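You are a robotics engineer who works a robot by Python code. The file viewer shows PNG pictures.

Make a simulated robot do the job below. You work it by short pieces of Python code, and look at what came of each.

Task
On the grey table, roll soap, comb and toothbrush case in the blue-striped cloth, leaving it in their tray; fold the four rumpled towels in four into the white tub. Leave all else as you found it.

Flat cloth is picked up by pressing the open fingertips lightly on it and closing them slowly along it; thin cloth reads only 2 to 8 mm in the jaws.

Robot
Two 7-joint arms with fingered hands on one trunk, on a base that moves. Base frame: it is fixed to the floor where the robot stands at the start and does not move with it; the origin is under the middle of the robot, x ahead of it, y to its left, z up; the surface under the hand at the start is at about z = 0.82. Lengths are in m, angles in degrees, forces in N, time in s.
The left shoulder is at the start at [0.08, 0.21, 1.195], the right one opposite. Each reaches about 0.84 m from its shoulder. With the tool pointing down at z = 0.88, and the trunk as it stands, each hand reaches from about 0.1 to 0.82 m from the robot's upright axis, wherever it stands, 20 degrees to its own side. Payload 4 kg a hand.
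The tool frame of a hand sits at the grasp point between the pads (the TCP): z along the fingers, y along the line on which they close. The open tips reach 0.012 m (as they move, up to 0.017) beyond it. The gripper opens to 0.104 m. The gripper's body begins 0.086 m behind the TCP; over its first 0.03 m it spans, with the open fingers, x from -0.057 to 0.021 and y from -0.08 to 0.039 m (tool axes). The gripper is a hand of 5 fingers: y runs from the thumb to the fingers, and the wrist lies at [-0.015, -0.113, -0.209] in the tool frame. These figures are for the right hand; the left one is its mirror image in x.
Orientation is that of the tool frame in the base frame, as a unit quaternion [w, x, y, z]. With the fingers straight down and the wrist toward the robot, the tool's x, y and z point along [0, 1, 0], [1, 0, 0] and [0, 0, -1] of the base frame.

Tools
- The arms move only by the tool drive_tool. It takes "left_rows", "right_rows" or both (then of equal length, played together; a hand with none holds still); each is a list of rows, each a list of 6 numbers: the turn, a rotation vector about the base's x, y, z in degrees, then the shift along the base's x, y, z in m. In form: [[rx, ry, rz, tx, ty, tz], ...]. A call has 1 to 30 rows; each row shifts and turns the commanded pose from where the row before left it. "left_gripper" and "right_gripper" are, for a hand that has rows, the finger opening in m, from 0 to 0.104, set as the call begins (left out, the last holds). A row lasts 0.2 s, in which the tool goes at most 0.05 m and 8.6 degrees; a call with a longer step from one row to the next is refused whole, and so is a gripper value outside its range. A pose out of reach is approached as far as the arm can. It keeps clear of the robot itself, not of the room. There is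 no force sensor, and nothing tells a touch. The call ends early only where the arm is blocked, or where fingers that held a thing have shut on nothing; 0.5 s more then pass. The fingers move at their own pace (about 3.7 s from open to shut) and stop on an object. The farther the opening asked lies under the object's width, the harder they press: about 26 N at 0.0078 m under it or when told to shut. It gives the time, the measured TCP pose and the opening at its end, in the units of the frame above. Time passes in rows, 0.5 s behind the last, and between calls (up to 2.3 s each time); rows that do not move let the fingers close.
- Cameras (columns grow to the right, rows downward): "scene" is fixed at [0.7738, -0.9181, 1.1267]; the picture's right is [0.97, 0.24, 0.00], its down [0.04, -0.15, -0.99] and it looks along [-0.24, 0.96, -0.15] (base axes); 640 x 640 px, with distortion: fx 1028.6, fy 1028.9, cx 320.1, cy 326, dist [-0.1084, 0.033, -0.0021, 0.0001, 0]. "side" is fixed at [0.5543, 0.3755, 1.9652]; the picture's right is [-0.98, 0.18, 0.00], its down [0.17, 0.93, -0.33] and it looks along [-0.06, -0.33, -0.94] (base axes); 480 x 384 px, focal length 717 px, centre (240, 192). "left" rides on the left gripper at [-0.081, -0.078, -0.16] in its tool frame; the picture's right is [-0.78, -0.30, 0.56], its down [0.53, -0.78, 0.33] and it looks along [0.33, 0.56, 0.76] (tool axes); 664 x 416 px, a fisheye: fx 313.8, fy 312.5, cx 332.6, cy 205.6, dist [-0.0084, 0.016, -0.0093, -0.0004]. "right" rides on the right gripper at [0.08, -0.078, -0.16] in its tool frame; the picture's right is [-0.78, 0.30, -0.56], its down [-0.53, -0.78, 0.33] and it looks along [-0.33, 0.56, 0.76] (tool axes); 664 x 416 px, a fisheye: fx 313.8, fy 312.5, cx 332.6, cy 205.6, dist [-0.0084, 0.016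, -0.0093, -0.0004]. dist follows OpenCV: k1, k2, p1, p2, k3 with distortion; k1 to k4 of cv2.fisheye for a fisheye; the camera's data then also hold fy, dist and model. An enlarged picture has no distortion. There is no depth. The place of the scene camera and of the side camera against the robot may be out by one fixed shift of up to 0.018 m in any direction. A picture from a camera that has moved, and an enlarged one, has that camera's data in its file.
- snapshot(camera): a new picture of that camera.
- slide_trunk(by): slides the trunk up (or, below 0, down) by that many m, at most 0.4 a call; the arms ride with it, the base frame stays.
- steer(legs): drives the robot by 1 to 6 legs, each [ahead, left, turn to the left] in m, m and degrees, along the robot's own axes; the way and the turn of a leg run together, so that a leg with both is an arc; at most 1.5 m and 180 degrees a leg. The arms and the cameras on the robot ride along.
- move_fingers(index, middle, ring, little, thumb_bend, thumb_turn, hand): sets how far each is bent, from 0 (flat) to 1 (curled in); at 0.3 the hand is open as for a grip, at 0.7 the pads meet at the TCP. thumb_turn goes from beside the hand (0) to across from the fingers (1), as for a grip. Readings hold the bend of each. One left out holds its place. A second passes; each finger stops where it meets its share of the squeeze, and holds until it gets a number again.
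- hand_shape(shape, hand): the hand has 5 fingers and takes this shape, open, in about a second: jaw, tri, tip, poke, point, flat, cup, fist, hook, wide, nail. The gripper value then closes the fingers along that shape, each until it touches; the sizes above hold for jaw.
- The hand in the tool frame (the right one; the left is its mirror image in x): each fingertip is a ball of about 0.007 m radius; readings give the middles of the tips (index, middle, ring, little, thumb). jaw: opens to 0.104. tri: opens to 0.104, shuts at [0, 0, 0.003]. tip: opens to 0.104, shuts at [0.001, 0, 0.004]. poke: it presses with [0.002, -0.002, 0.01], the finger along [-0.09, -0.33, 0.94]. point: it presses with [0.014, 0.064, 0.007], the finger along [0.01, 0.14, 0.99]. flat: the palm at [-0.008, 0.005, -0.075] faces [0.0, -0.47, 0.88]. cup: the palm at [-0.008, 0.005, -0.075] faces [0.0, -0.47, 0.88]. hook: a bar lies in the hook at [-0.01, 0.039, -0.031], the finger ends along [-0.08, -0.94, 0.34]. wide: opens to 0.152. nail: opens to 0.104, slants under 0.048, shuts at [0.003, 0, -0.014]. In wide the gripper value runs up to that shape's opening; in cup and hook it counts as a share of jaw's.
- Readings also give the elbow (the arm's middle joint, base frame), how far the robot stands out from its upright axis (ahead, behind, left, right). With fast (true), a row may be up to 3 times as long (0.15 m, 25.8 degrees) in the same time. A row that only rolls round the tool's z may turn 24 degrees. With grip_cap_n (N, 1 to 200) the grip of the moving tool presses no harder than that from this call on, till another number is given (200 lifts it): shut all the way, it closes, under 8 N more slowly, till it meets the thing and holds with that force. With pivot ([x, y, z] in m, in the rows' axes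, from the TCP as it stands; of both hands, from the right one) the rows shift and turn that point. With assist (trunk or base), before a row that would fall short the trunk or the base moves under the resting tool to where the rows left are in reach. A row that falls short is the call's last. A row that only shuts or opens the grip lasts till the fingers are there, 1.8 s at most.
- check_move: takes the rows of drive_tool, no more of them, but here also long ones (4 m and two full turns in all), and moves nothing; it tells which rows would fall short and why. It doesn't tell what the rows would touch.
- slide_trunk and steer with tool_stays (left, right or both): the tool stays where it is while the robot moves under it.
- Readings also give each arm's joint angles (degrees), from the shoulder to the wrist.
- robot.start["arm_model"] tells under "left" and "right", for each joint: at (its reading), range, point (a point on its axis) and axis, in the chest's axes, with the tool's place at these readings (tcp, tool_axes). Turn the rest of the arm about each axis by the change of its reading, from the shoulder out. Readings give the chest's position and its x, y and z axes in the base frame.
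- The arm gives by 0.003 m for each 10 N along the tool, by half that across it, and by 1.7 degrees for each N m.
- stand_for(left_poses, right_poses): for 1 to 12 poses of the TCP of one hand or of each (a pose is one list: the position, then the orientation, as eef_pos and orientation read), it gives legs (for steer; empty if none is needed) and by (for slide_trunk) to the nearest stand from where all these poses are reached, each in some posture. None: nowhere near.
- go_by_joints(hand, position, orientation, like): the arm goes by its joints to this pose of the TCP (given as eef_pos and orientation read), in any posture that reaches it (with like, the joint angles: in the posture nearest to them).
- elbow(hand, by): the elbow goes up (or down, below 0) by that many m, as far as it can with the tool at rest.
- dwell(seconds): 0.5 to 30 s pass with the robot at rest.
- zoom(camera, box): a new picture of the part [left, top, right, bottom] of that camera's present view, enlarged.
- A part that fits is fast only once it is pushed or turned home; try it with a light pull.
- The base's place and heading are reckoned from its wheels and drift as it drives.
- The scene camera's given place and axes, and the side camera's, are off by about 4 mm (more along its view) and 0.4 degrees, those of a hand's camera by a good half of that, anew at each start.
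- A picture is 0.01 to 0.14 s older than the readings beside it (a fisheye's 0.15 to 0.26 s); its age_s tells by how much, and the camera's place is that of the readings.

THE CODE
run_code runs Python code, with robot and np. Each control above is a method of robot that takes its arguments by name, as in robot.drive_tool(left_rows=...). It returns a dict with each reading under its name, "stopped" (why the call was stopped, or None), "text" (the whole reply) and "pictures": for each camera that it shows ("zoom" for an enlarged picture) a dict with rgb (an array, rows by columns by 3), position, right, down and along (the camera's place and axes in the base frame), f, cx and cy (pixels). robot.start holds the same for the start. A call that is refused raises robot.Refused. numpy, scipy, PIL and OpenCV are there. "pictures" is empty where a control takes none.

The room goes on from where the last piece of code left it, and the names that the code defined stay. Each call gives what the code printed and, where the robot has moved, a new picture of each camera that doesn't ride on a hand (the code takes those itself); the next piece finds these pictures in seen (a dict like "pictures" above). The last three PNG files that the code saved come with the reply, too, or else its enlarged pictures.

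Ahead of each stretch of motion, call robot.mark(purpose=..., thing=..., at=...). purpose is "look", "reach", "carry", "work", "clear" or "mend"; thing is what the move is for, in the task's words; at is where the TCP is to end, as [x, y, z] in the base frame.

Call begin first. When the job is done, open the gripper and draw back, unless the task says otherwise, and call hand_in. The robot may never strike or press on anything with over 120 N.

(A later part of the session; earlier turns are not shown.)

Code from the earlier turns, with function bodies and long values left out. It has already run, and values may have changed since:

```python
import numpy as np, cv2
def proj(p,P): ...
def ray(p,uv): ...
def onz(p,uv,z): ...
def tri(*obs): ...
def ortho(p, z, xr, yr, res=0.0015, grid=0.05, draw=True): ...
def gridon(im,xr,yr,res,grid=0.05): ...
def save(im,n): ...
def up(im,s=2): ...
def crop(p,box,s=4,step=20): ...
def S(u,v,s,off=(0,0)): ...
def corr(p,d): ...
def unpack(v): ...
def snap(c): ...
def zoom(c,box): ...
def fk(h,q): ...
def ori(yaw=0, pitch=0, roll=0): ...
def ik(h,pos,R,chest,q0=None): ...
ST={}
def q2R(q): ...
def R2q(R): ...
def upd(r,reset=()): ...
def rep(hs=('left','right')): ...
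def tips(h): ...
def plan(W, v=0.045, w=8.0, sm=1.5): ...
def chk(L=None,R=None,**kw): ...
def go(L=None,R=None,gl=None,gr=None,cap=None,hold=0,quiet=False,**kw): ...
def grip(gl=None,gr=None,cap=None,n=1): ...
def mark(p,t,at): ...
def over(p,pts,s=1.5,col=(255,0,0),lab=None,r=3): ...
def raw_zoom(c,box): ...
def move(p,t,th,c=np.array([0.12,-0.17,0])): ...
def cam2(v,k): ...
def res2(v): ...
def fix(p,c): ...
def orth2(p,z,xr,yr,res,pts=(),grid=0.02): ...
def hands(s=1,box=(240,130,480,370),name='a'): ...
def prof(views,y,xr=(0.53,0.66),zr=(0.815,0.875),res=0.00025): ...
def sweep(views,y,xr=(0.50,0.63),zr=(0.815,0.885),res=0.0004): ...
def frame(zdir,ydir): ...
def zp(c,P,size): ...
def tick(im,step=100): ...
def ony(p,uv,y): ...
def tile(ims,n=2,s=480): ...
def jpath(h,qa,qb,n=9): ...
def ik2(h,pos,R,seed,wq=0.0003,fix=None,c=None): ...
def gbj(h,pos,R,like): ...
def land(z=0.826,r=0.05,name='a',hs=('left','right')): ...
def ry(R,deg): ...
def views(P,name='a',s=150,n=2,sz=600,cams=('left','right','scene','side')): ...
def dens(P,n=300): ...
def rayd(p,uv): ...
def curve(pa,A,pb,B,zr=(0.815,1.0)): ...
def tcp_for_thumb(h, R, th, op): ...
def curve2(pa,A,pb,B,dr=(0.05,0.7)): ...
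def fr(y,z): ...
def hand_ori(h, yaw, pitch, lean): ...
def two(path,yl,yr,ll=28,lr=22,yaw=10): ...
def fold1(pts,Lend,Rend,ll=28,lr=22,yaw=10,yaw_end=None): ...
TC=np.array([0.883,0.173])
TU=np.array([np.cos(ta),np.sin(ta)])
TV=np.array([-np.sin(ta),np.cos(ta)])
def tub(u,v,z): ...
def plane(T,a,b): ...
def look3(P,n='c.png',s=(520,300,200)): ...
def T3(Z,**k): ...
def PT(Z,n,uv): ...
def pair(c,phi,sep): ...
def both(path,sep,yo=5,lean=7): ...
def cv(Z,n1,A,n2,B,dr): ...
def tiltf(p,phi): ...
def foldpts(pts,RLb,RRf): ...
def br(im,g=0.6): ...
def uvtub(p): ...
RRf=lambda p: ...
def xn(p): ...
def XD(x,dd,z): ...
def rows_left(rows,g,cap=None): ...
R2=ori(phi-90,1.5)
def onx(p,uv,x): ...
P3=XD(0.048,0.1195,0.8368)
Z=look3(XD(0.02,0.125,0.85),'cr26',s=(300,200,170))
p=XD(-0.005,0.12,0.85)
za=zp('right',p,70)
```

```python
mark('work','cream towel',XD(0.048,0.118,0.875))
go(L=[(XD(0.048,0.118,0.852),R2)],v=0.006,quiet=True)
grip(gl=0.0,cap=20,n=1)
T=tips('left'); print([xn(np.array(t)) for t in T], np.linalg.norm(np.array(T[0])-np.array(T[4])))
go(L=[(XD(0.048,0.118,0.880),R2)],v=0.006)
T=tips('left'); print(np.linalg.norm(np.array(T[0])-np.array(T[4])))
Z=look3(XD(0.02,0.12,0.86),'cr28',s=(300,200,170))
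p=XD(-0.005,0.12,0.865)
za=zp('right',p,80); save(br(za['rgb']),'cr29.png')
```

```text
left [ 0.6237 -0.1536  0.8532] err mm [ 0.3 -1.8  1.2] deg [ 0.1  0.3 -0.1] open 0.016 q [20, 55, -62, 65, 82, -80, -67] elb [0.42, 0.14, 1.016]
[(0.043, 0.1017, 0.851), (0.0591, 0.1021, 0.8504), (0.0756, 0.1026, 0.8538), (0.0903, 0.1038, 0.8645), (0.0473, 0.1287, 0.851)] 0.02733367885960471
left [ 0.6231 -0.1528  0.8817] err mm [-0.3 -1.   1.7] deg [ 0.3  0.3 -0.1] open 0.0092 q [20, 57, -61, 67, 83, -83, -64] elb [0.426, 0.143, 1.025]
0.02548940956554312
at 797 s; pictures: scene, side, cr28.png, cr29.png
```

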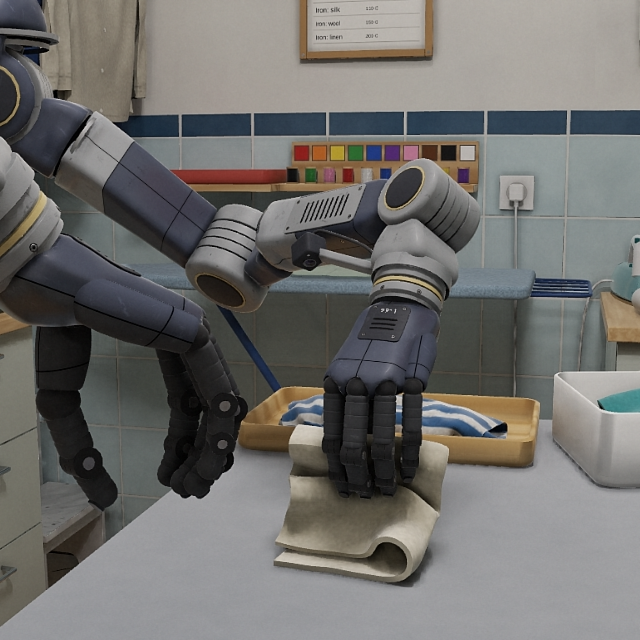

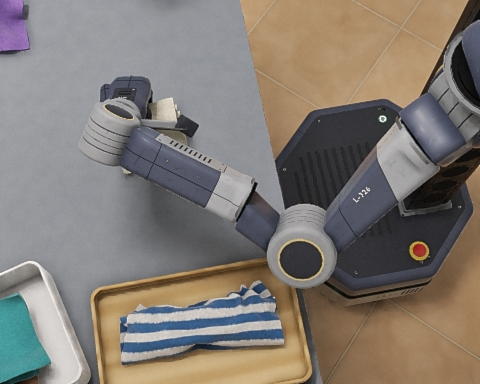

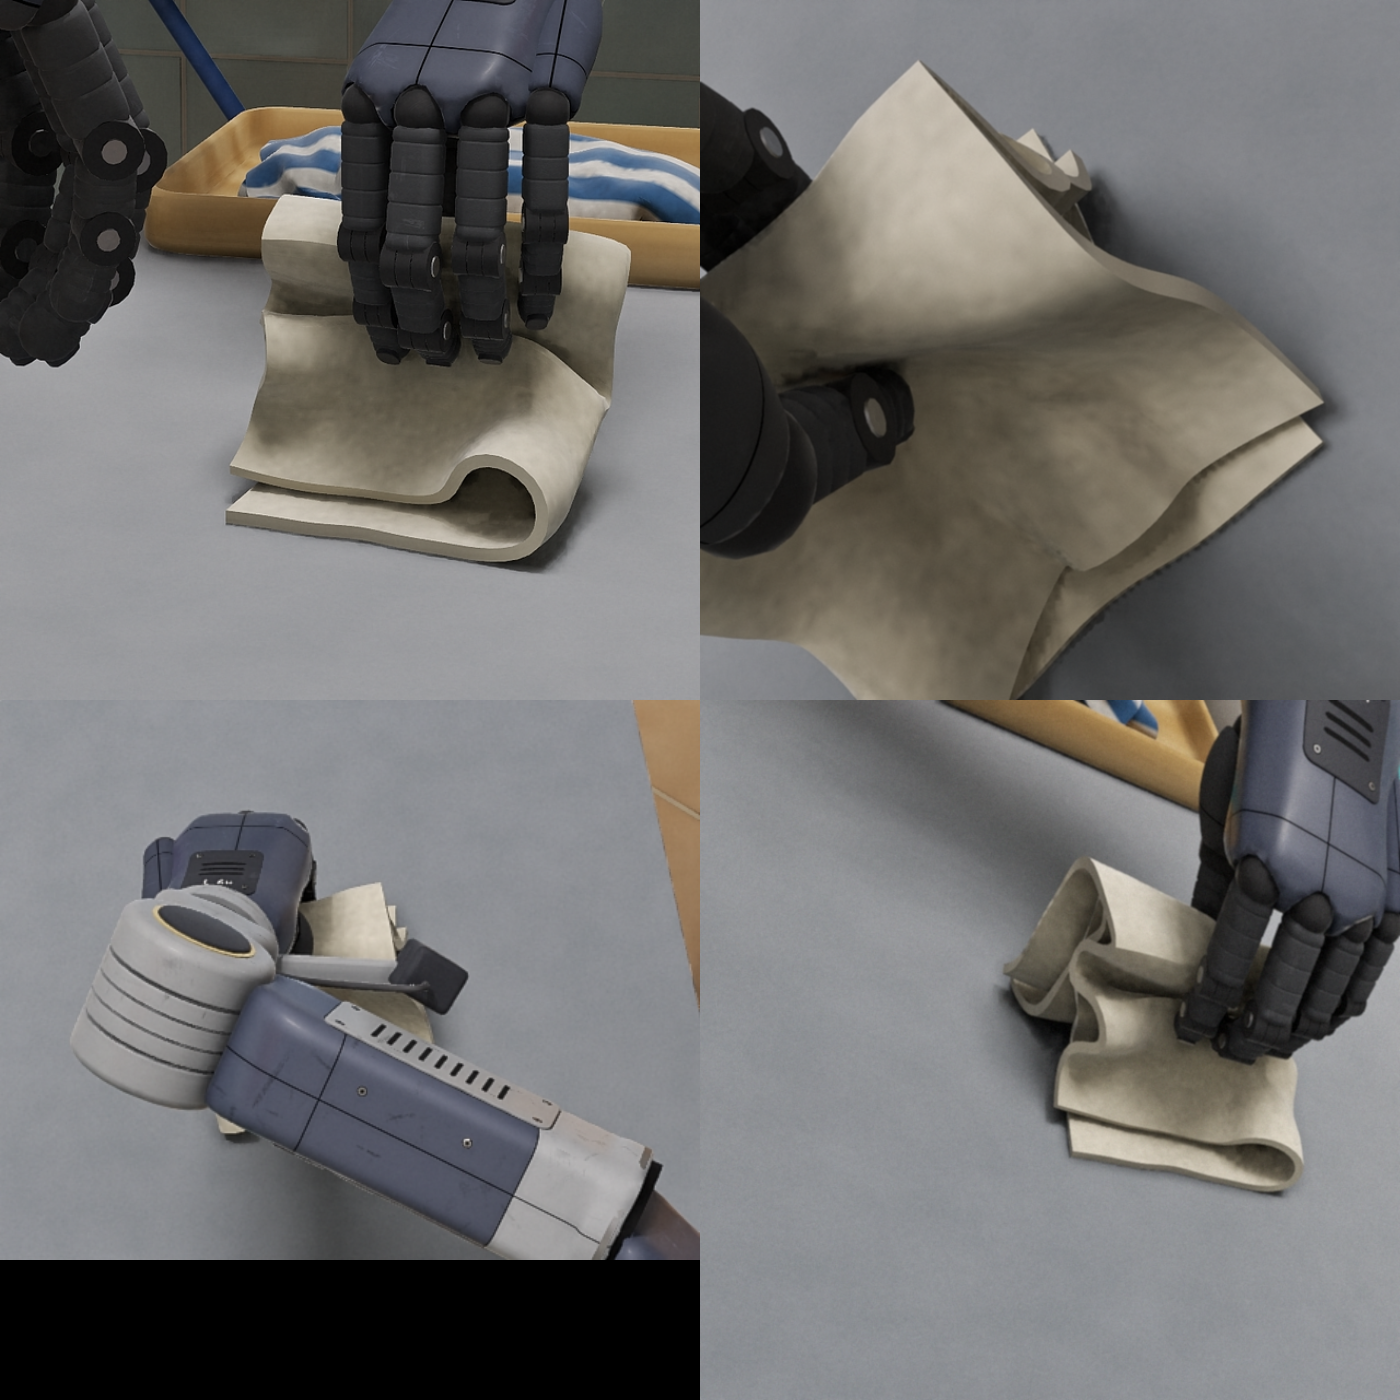

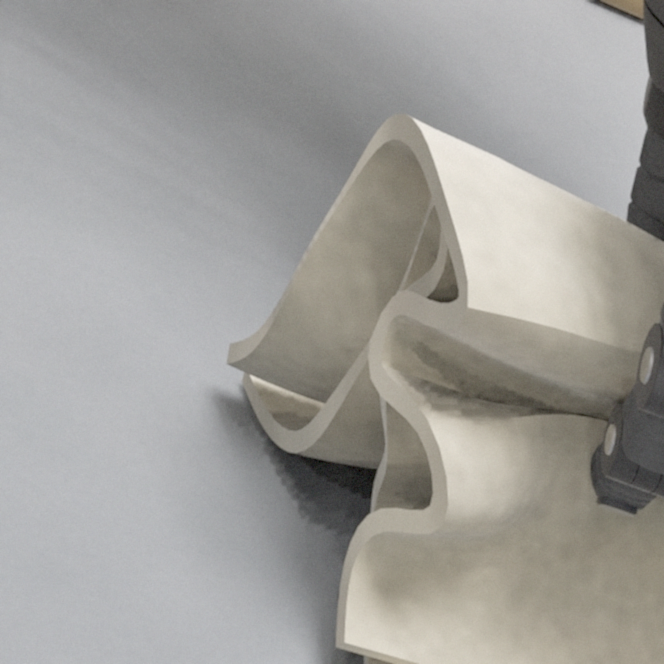

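```python
mark('carry','cream towel',(0.70,-0.07,1.0))
Lw=[(XD(0.048,0.118,0.94),R2),(np.array([0.65,-0.125,0.985]),ori(-80,4)),(np.array([0.70,-0.07,1.01]),ori(-45,8))]
go(L=Lw,v=0.02,w=6)
T=tips('left'); print(np.linalg.norm(np.array(T[0])-np.array(T[4])))
Z=look3(np.array([0.70,-0.07,0.97]),'cr30',s=(260,200,170))
```

```text
left [ 0.6998 -0.0709  1.0116] err mm [-0.2 -0.9  1.6] deg [-0.1  0.6 -0. ] open 0.0073 q [33, 63, -54, 86, 64, -75, -9] elb [0.408, 0.2, 1.047]
0.02642896138708444
at 800 s; pictures: scene, side, cr30.png
```

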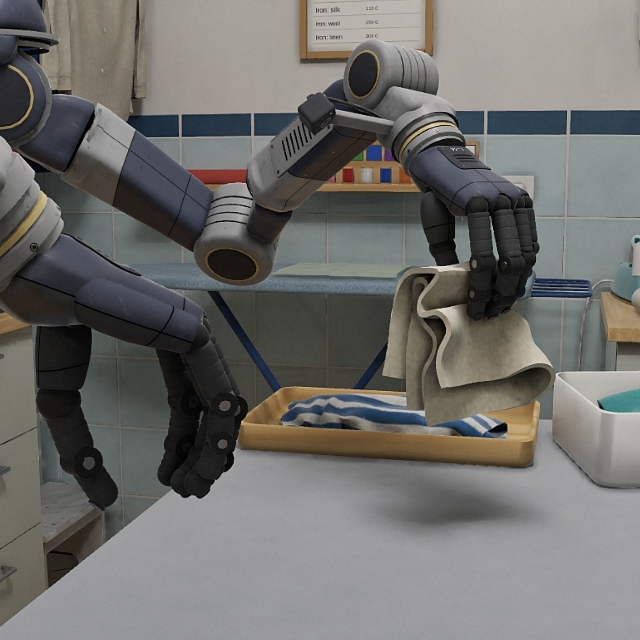

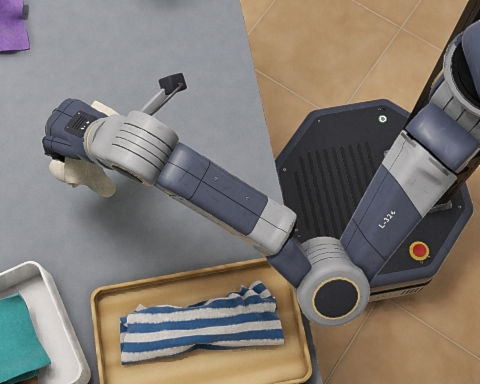

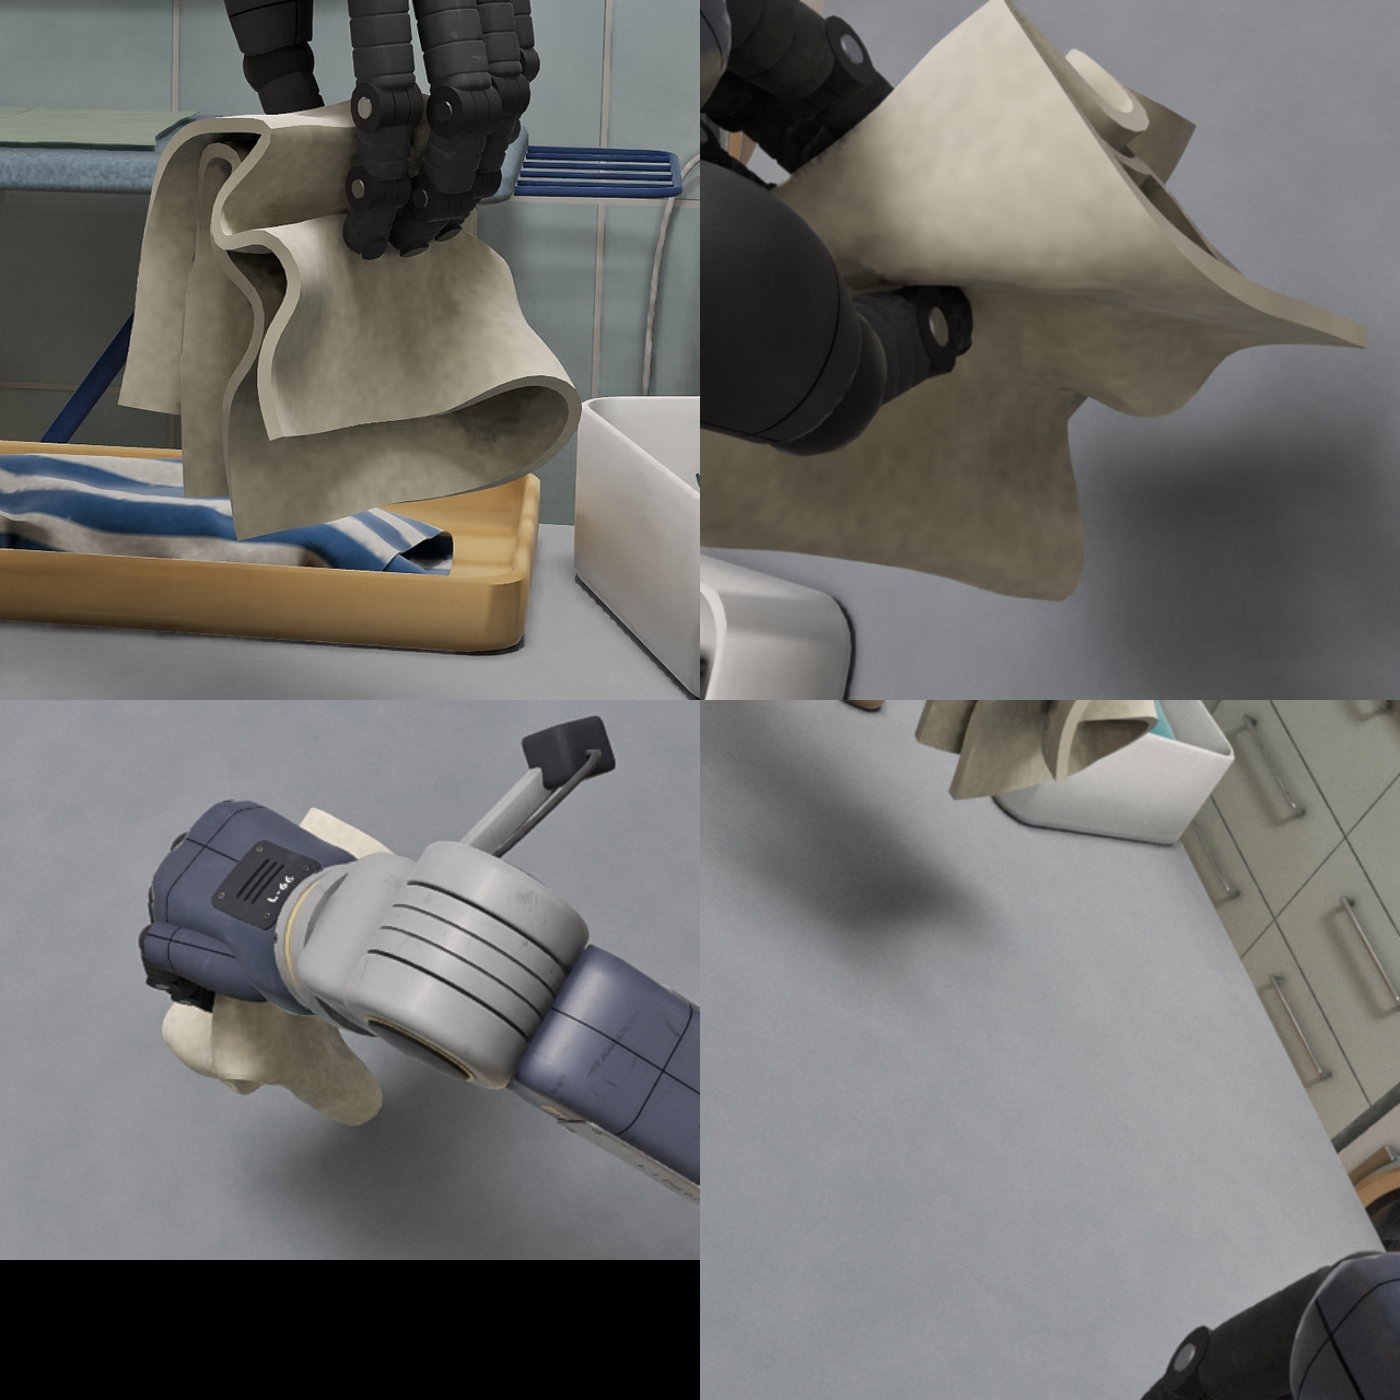

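```python
print(TC,TU,TV,np.round(tub(0.04,0,1.02),3),np.round(tub(-0.035,0,0.908),3))
Pt=np.array(tub(0.025,-0.006,1.02))
Lw=[(np.array([0.77,0.03,1.028]),ori(-15,10)),(np.array([0.85,0.125,1.03]),ori(8,14)),(Pt,ori(15,18))]
chk(L=Lw,v=0.025,w=6)
```

```text
[0.883 0.173] [0.96592583 0.25881905] [-0.25881905  0.96592583] [0.922 0.183 1.02 ] [0.849 0.164 0.908]
15 rows: every row is in reach
left fingertips at the last pose, as now bent (base frame): [[0.922, 0.17, 1.022], [0.919, 0.187, 1.022], [0.909, 0.202, 1.023], [0.9, 0.215, 1.035], [0.897, 0.173, 1.015]]
at 800 s; pictures: scene, side
```

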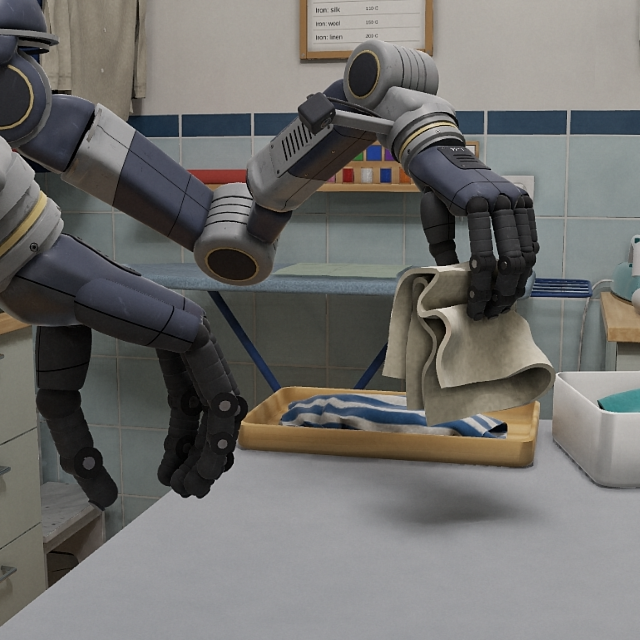

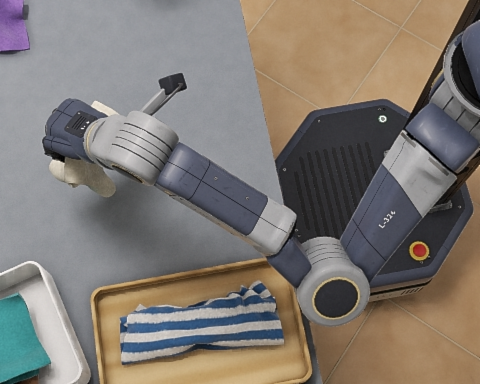

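```python
Rw=[(np.array([0.62,-0.415,0.96]),hand_ori('right',45,10,0)),(np.array([0.69,-0.395,0.955]),hand_ori('right',45,16,0)),(np.array([0.745,-0.38,0.95]),hand_ori('right',45,22,0))]
mark('carry','cream towel',Pt)
go(L=Lw,R=Rw,v=0.025,w=6)
Z=look3(np.array(tub(0.02,0,0.95)),'cr31',s=(260,330,220))
save(zp('right',np.array(tub(0.02,0,0.95)),130)['rgb'],'cr32.png')
```

```text
left [0.9086 0.1732 1.0215] err mm [-0.1 -0.5  1.5] deg [-0.3 -0.  -0.2] open 0.0045 q [27, 75, -49, 42, 28, -52, 25] elb [0.448, 0.185, 1.105]
right [ 0.7453 -0.3782  0.9501] err mm [0.3 1.8 0.1] deg [-0.2 -0.2  0.3] open 0.0272 q [52, 58, -64, 74, 88, -55, -44] elb [0.339, -0.584, 1.028]
at 805 s; pictures: scene, side, cr31.png, cr32.png
```

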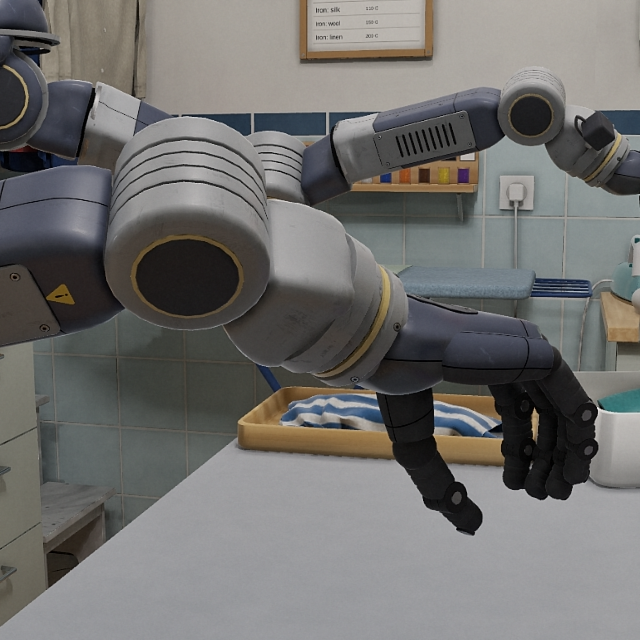

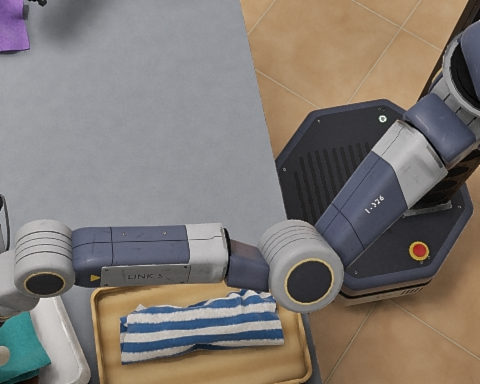

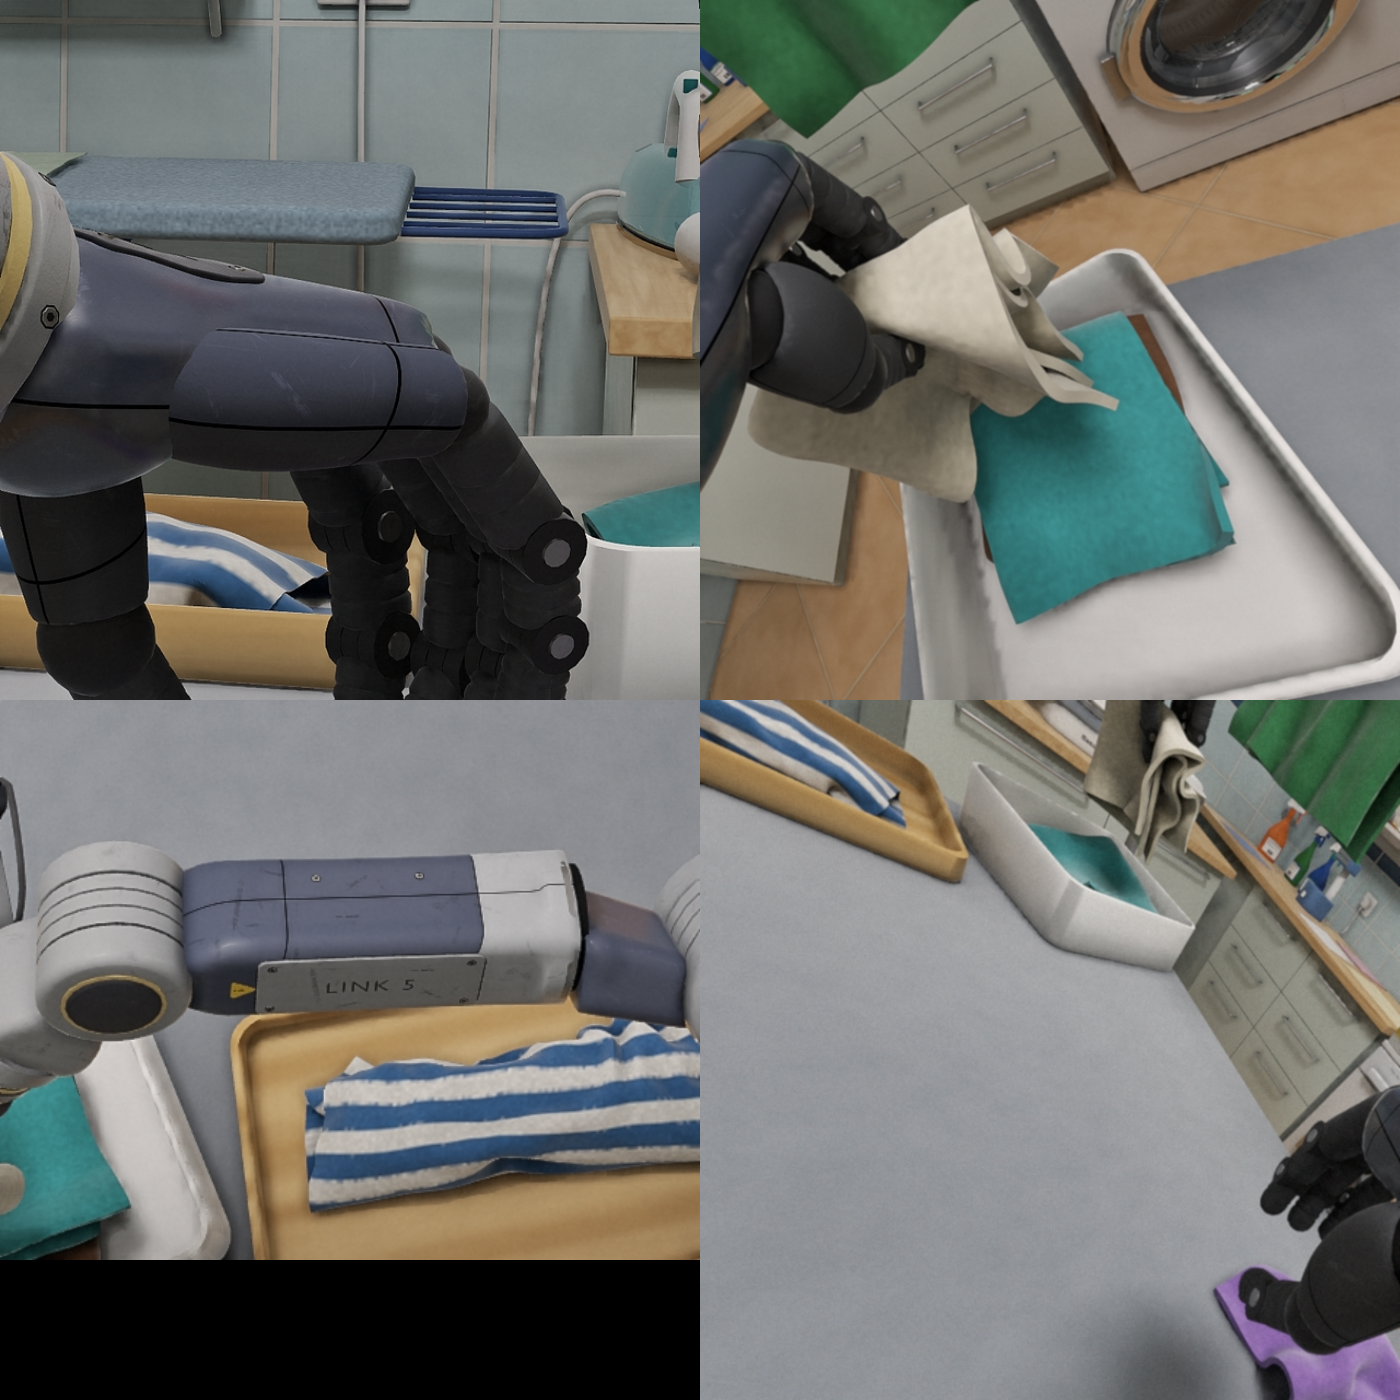

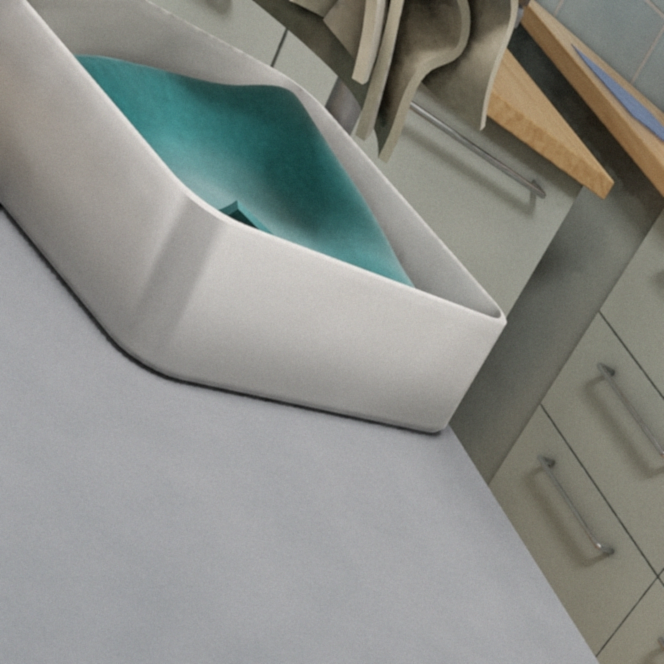

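```python
def uvz(p): q=np.array(p[:2])-TC; return round(float(q@TU),3),round(float(q@TV),3),round(float(p[2]),3)
zr=zp('right',np.array(tub(0.02,0,0.95)),130)
for nm,b,dd in [('L1',(1117,406),(360,82)),('L2',(1092,382),(360,138)),('L3',(1082,358),(384,158)),('L4',(1058,266),(483,128))]:
    r=tri(PT(Z,'b',b),(zr,dd)); print(nm,uvz(r[0]),np.round(r[1],4))
p=T3(Z,b=(965,497),d=(1086,790),c=(22,1195)); print('flare',uvz(p))
p=T3(Z,b=(1017,623),c=(130,1208),a=(583,511)); print('teal NL',uvz(p))
r=tri(PT(Z,'b',(1222,541)),(zr,(236,203))); print('teal NR',uvz(r[0]),r[1])
for uv in [(1122,312),(1060,330)]: print([uvz(onz(*PT(Z,'b',uv),z)) for z in (0.865,0.88)])
print('rim',[uvz(onz(*PT(Z,'b',uv),0.897)) for uv in [(1110,250),(1260,450),(1395,640),(905,500),(925,690),(1300,690)]])
print(uvz(ST['left_eef_pos']))
```

```text
L1 (-0.013, -0.052, 0.951) [0.0006 0.0006]
L2 (0.01, -0.042, 0.928) [0.0021 0.0021]
L3 (0.026, -0.043, 0.925) [0.0013 0.0013]
L4 (0.054, -0.059, 0.963) [0.001 0.001]
[0.857 0.201 0.94 ] [0.0024 0.0016 0.0016]
flare (-0.018, 0.034, 0.94)
[0.8157 0.2099 0.8737] [0.0011 0.0007 0.0012]
teal NL (-0.055, 0.053, 0.874)
teal NR (-0.05, -0.056, 0.885) [0.0006, 0.0006]
[(0.077, -0.068, 0.865), (0.068, -0.069, 0.88)]
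[(0.086, -0.027, 0.865), (0.076, -0.03, 0.88)]
rim [(0.1, -0.084, 0.897), (-0.028, -0.088, 0.897), (-0.089, -0.089, 0.897), (0.009, 0.096, 0.897), (-0.074, 0.097, 0.897), (-0.096, -0.056, 0.897)]
(0.025, -0.006, 1.022)
at 805 s; pictures: 1960_zoom.png
```

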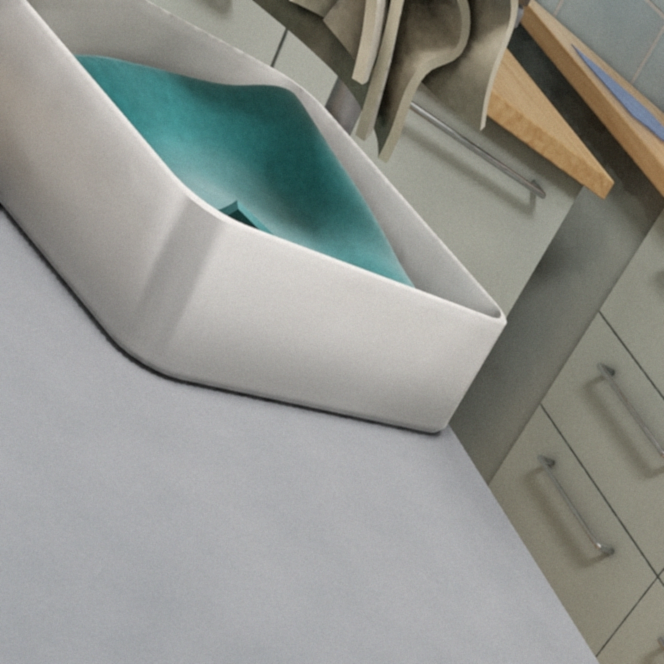

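```python
Lw=[(np.array(tub(0.058,-0.012,1.008)),ori(15,27)),(np.array(tub(0.076,-0.015,0.978)),ori(15,34))]
Lw2=[(np.array(tub(0.072,-0.015,0.952)),ori(15,35)),(np.array(tub(0.03,-0.015,0.948)),ori(15,34)),(np.array(tub(0.0,-0.015,0.935)),ori(15,31)),(np.array(tub(-0.036,-0.015,0.905)),ori(15,25))]
chk(L=Lw+Lw2,v=0.015,w=4)
mark('carry','cream towel',Lw2[-1][0])
go(L=Lw,v=0.012,w=4)
Z=look3(np.array(tub(0.05,0,0.92)),'cr33',s=(260,260,220))
zr=zp('right',np.array(tub(0.05,0,0.93)),110); save(zr['rgb'],'cr34.png')
```

```text
17 rows: every row is in reach
left fingertips at the last pose, as now bent (base frame): [[0.863, 0.144, 0.907], [0.863, 0.162, 0.908], [0.853, 0.178, 0.91], [0.841, 0.19, 0.92], [0.84, 0.153, 0.899]]
left [0.9606 0.1774 0.9796] err mm [ 0.3 -0.8  1.6] deg [-0.1  0.4 -0.5] open 0.0039 q [22, 70, -53, 30, 9, -25, 42] elb [0.45, 0.163, 1.081]
at 807 s; pictures: scene, side, cr33.png, cr34.png
```

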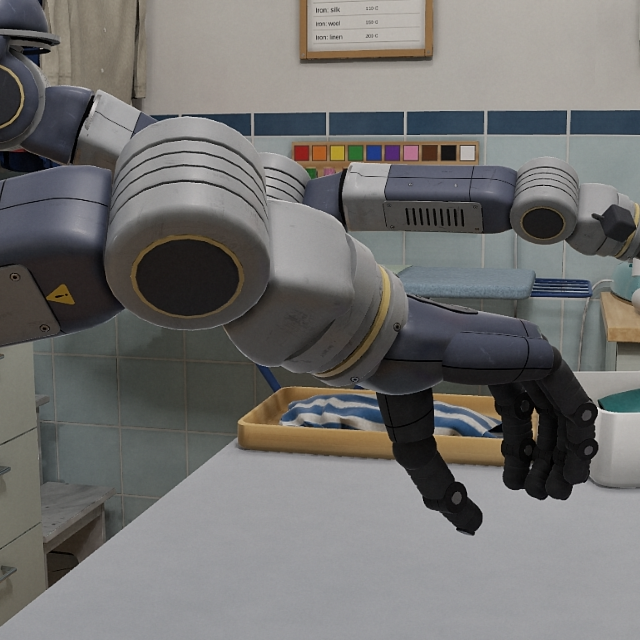

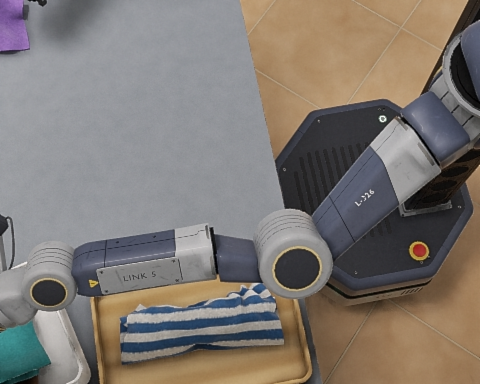

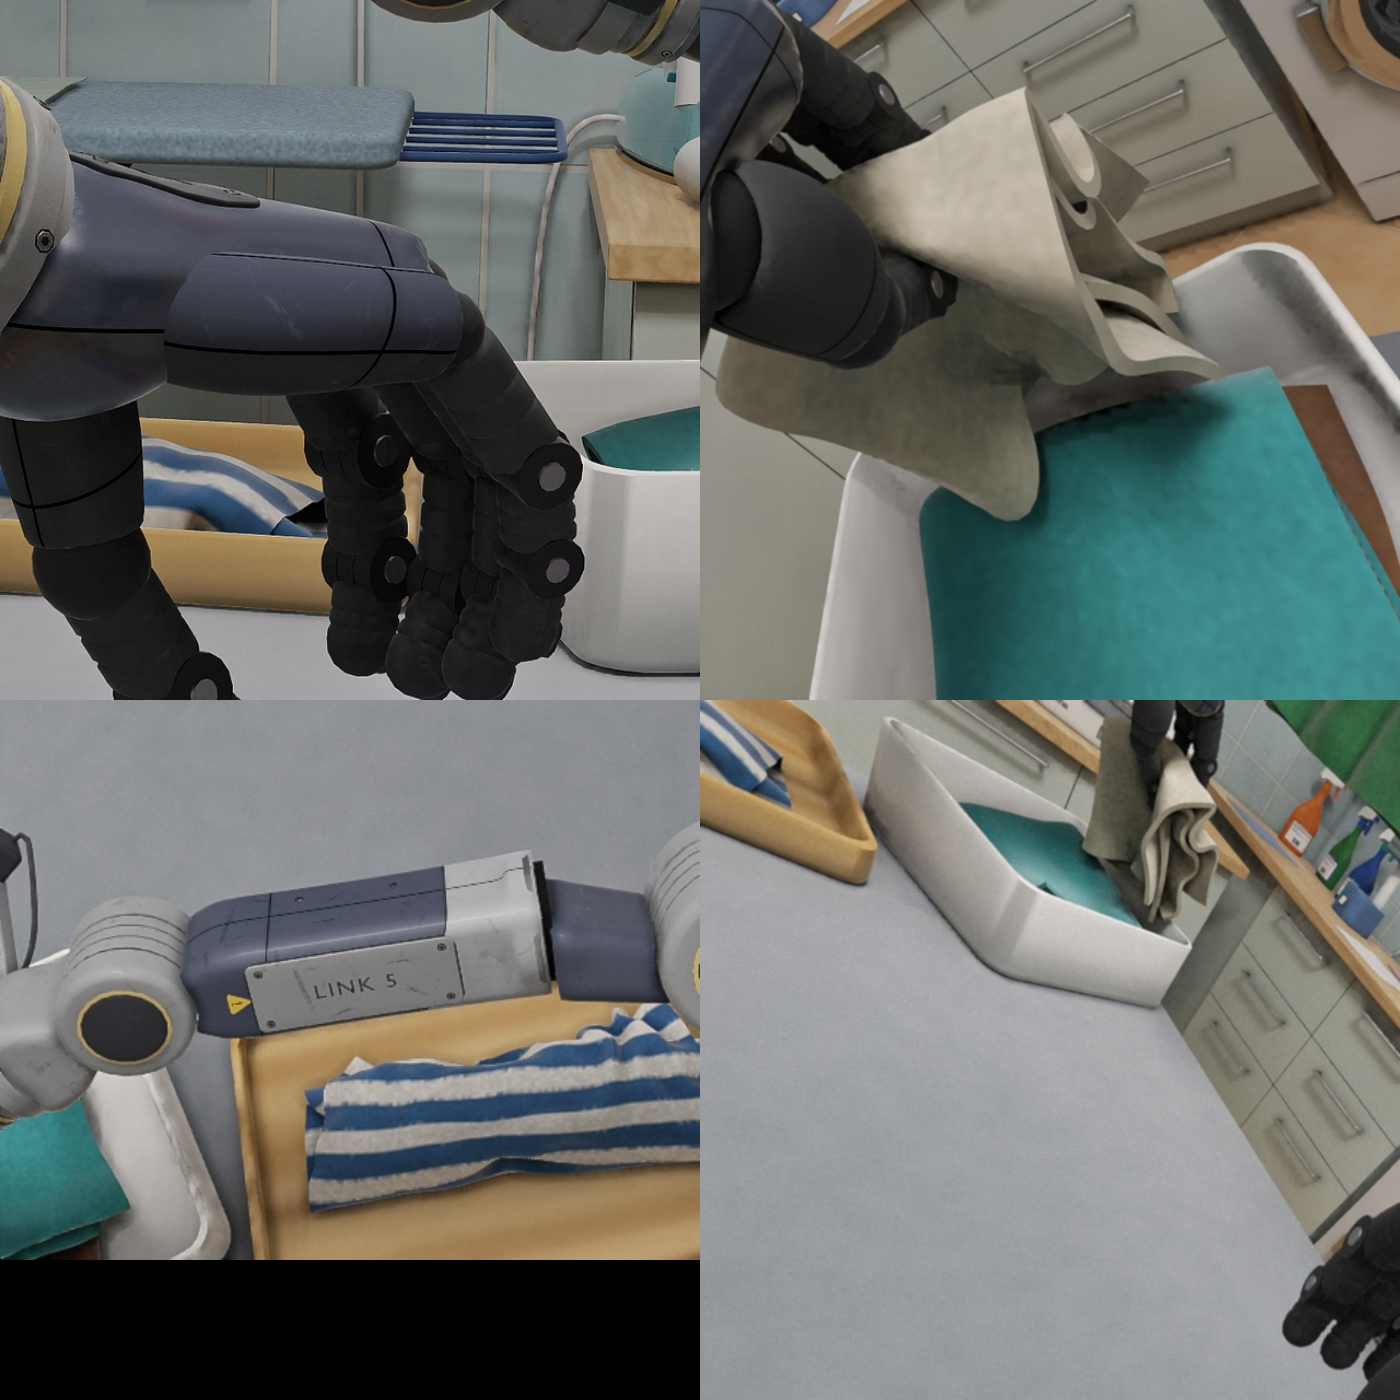

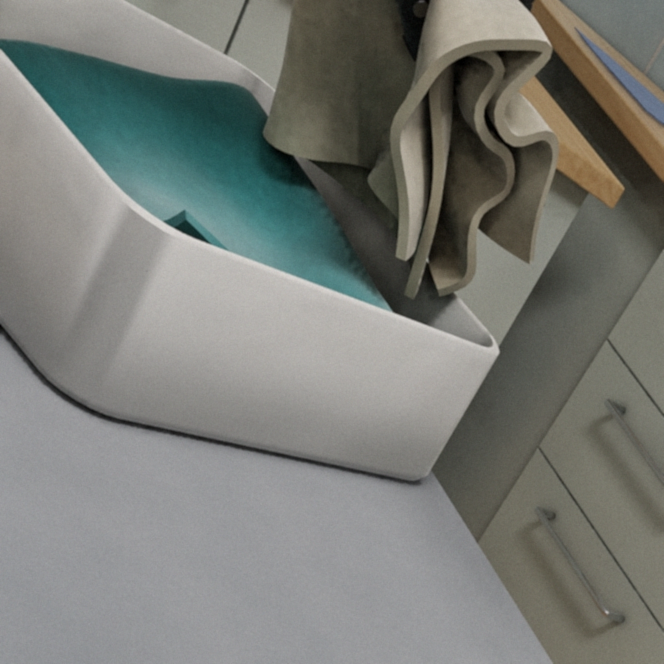

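```python
for nm,b,dd in [('L1',(1221,376),(402,258)),('L2',(1190,345),(412,295)),('L3',(1176,312),(440,292)),('L4',(1148,182),(530,262)),('flare',(1015,518),(266,138))]:
    r=tri(PT(Z,'b',b),(zr,dd)); print(nm,uvz(r[0]),np.round(r[1],4))
r=tri(PT(Z,'b',(922,500)),(zr,(240,85))); print('teal FL',uvz(r[0]),r[1])
```

```text
L1 (0.053, -0.059, 0.903) [0.0007 0.0007]
L2 (0.081, -0.049, 0.886) [0.0019 0.0019]
L3 (0.091, -0.051, 0.893) [0.0005 0.0005]
L4 (0.114, -0.067, 0.928) [0.001 0.001]
flare (0.04, 0.019, 0.896) [0.0018 0.0018]
teal FL (0.055, 0.057, 0.898) [0.0041, 0.0041]
at 807 s; pictures: none, as the robot has not moved
```

```python
Lw=[(np.array(tub(0.076,0.0,0.977)),ori(15,35)),(np.array(tub(0.072,-0.002,0.962)),ori(15,36)),(np.array(tub(0.062,-0.016,0.946)),ori(15,36)),(np.array(tub(0.032,-0.018,0.945)),ori(15,35)),(np.array(tub(0.005,-0.017,0.936)),ori(15,32))]
mark('carry','cream towel',Lw[-1][0])
go(L=Lw,v=0.008,w=4)
Z=look3(np.array(tub(0.03,0,0.90)),'cr35',s=(260,260,220))
zr=zp('right',np.array(tub(0.03,0,0.92)),110); save(zr['rgb'],'cr36.png')
```

```text
left [0.8915 0.1577 0.9373] err mm [-0.7 -0.2  1.3] deg [ 0.   0.1 -0.1] open 0.0039 q [32, 56, -54, 56, 0, -36, 46] elb [0.394, 0.185, 1.015]
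at 811 s; pictures: scene, side, cr35.png, cr36.png
```

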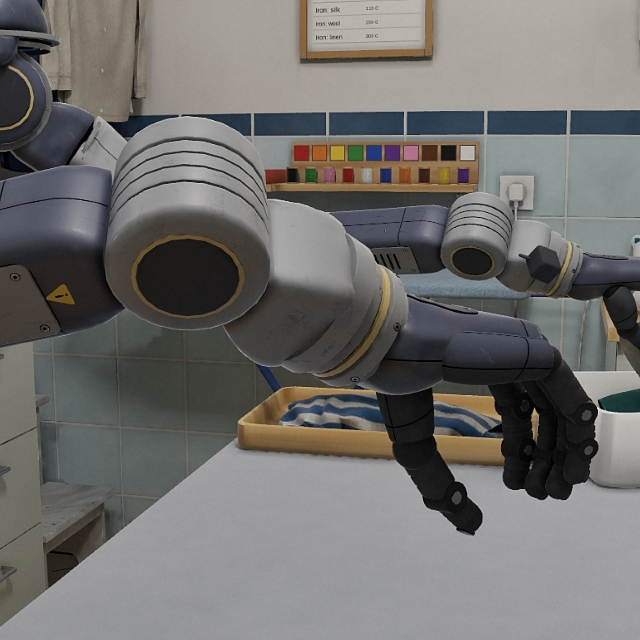

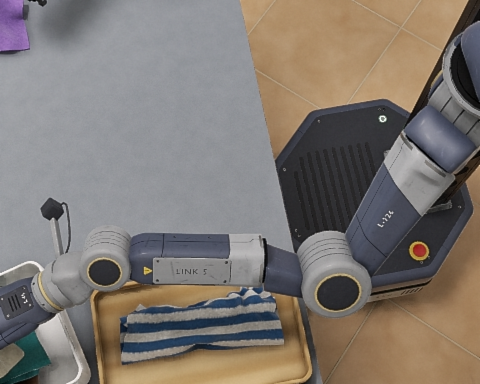

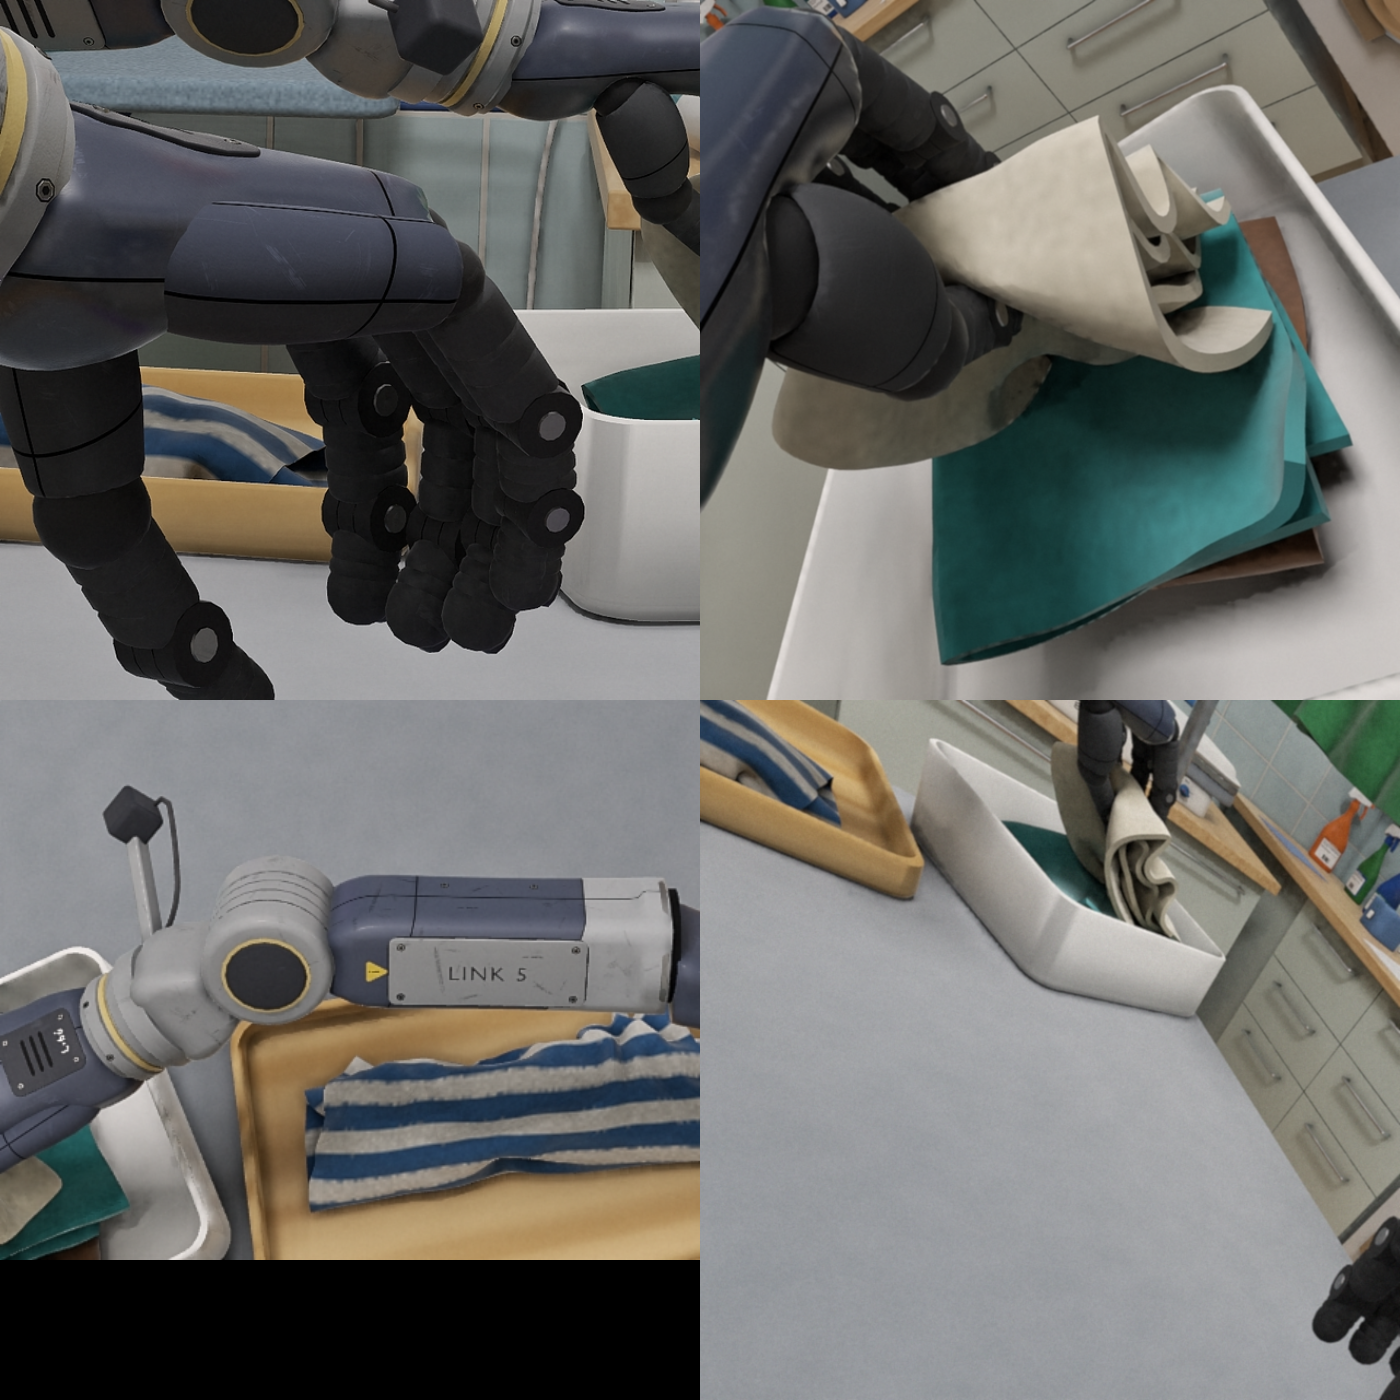

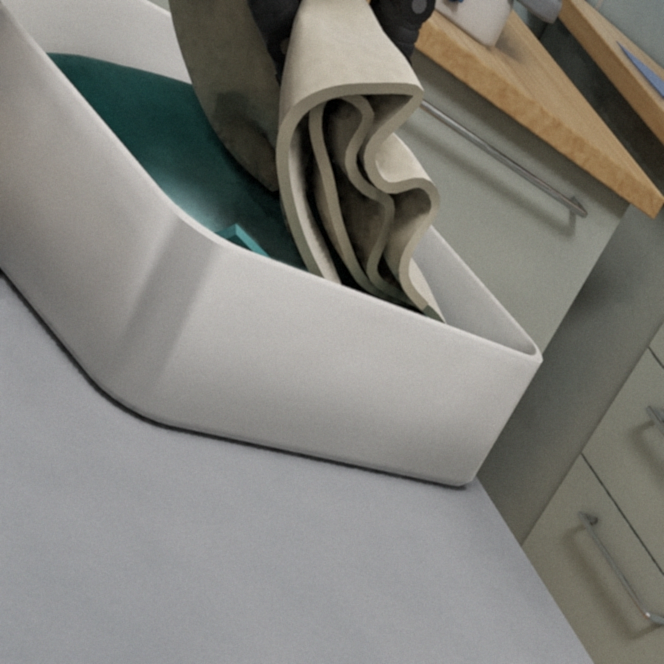

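```python
r=tri(PT(Z,'b',(1047,365)),(zr,(275,190))); print('flare',uvz(r[0]),np.round(r[1],4))
print([uvz(onz(*PT(Z,'b',(1047,365)),z)) for z in (0.87,0.88,0.89)])
for nm,uv in [('L1',(1271,311)),('L2',(1200,283)),('L3',(1200,240)),('L4',(1228,200))]:
    print(nm,[uvz(onz(*PT(Z,'b',uv),z)) for z in (0.868,0.878)])
p=T3(Z,b=(775,440),d=(1056,742),c=(60,1183)); print('fold left end',uvz(p))
zb=zp('left',np.array(tub(0.035,0.01,0.885)),110); save(br(zb['rgb']),'cr37.png')
```

```text
flare (0.022, 0.012, 0.876) [0.0002 0.0002]
[(0.029, 0.016, 0.87), (0.018, 0.009, 0.88), (0.007, 0.002, 0.89)]
L1 [(0.008, -0.066, 0.868), (-0.002, -0.068, 0.878)]
L2 [(0.032, -0.048, 0.868), (0.021, -0.051, 0.878)]
L3 [(0.052, -0.054, 0.868), (0.04, -0.056, 0.878)]
L4 [(0.065, -0.069, 0.868), (0.052, -0.071, 0.878)]
[0.8323 0.2023 0.9527] [0.0008 0.0009 0.0007]
fold left end (-0.041, 0.041, 0.953)
at 811 s; pictures: cr37.png
```

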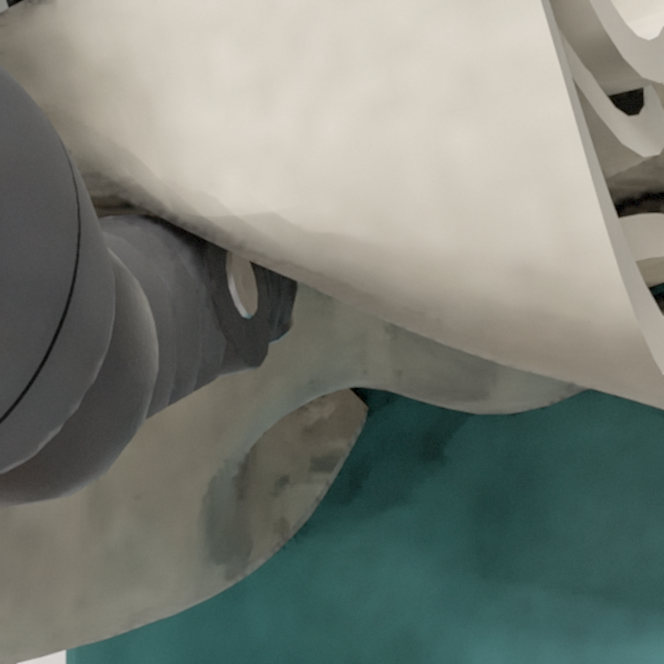

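```python
Lw=[(np.array(tub(0.006,-0.015,0.965)),ori(15,28)),(np.array(tub(-0.02,-0.013,0.997)),ori(15,18)),(np.array(tub(-0.056,-0.012,0.990)),ori(15,5))]
chk(L=Lw,v=0.015,w=5)
mark('mend','cream towel',Lw[-1][0])
go(L=Lw,v=0.012,w=4)
Z=look3(np.array(tub(-0.05,0,0.92)),'cr38',s=(260,260,220))
zr=zp('right',np.array(tub(-0.05,0,0.93)),110); save(zr['rgb'],'cr39.png')
```

```text
9 rows: every row is in reach
left fingertips at the last pose, as now bent (base frame): [[0.843, 0.144, 0.989], [0.842, 0.159, 0.987], [0.833, 0.176, 0.991], [0.824, 0.189, 1.004], [0.818, 0.151, 0.988]]
left [0.8319 0.146  0.9916] err mm [-0.1 -0.9  1.6] deg [-0.3 -0.1 -0.3] open 0.0036 q [32, 70, -51, 58, 32, -71, 27] elb [0.427, 0.203, 1.082]
at 814 s; pictures: scene, side, cr38.png, cr39.png
```

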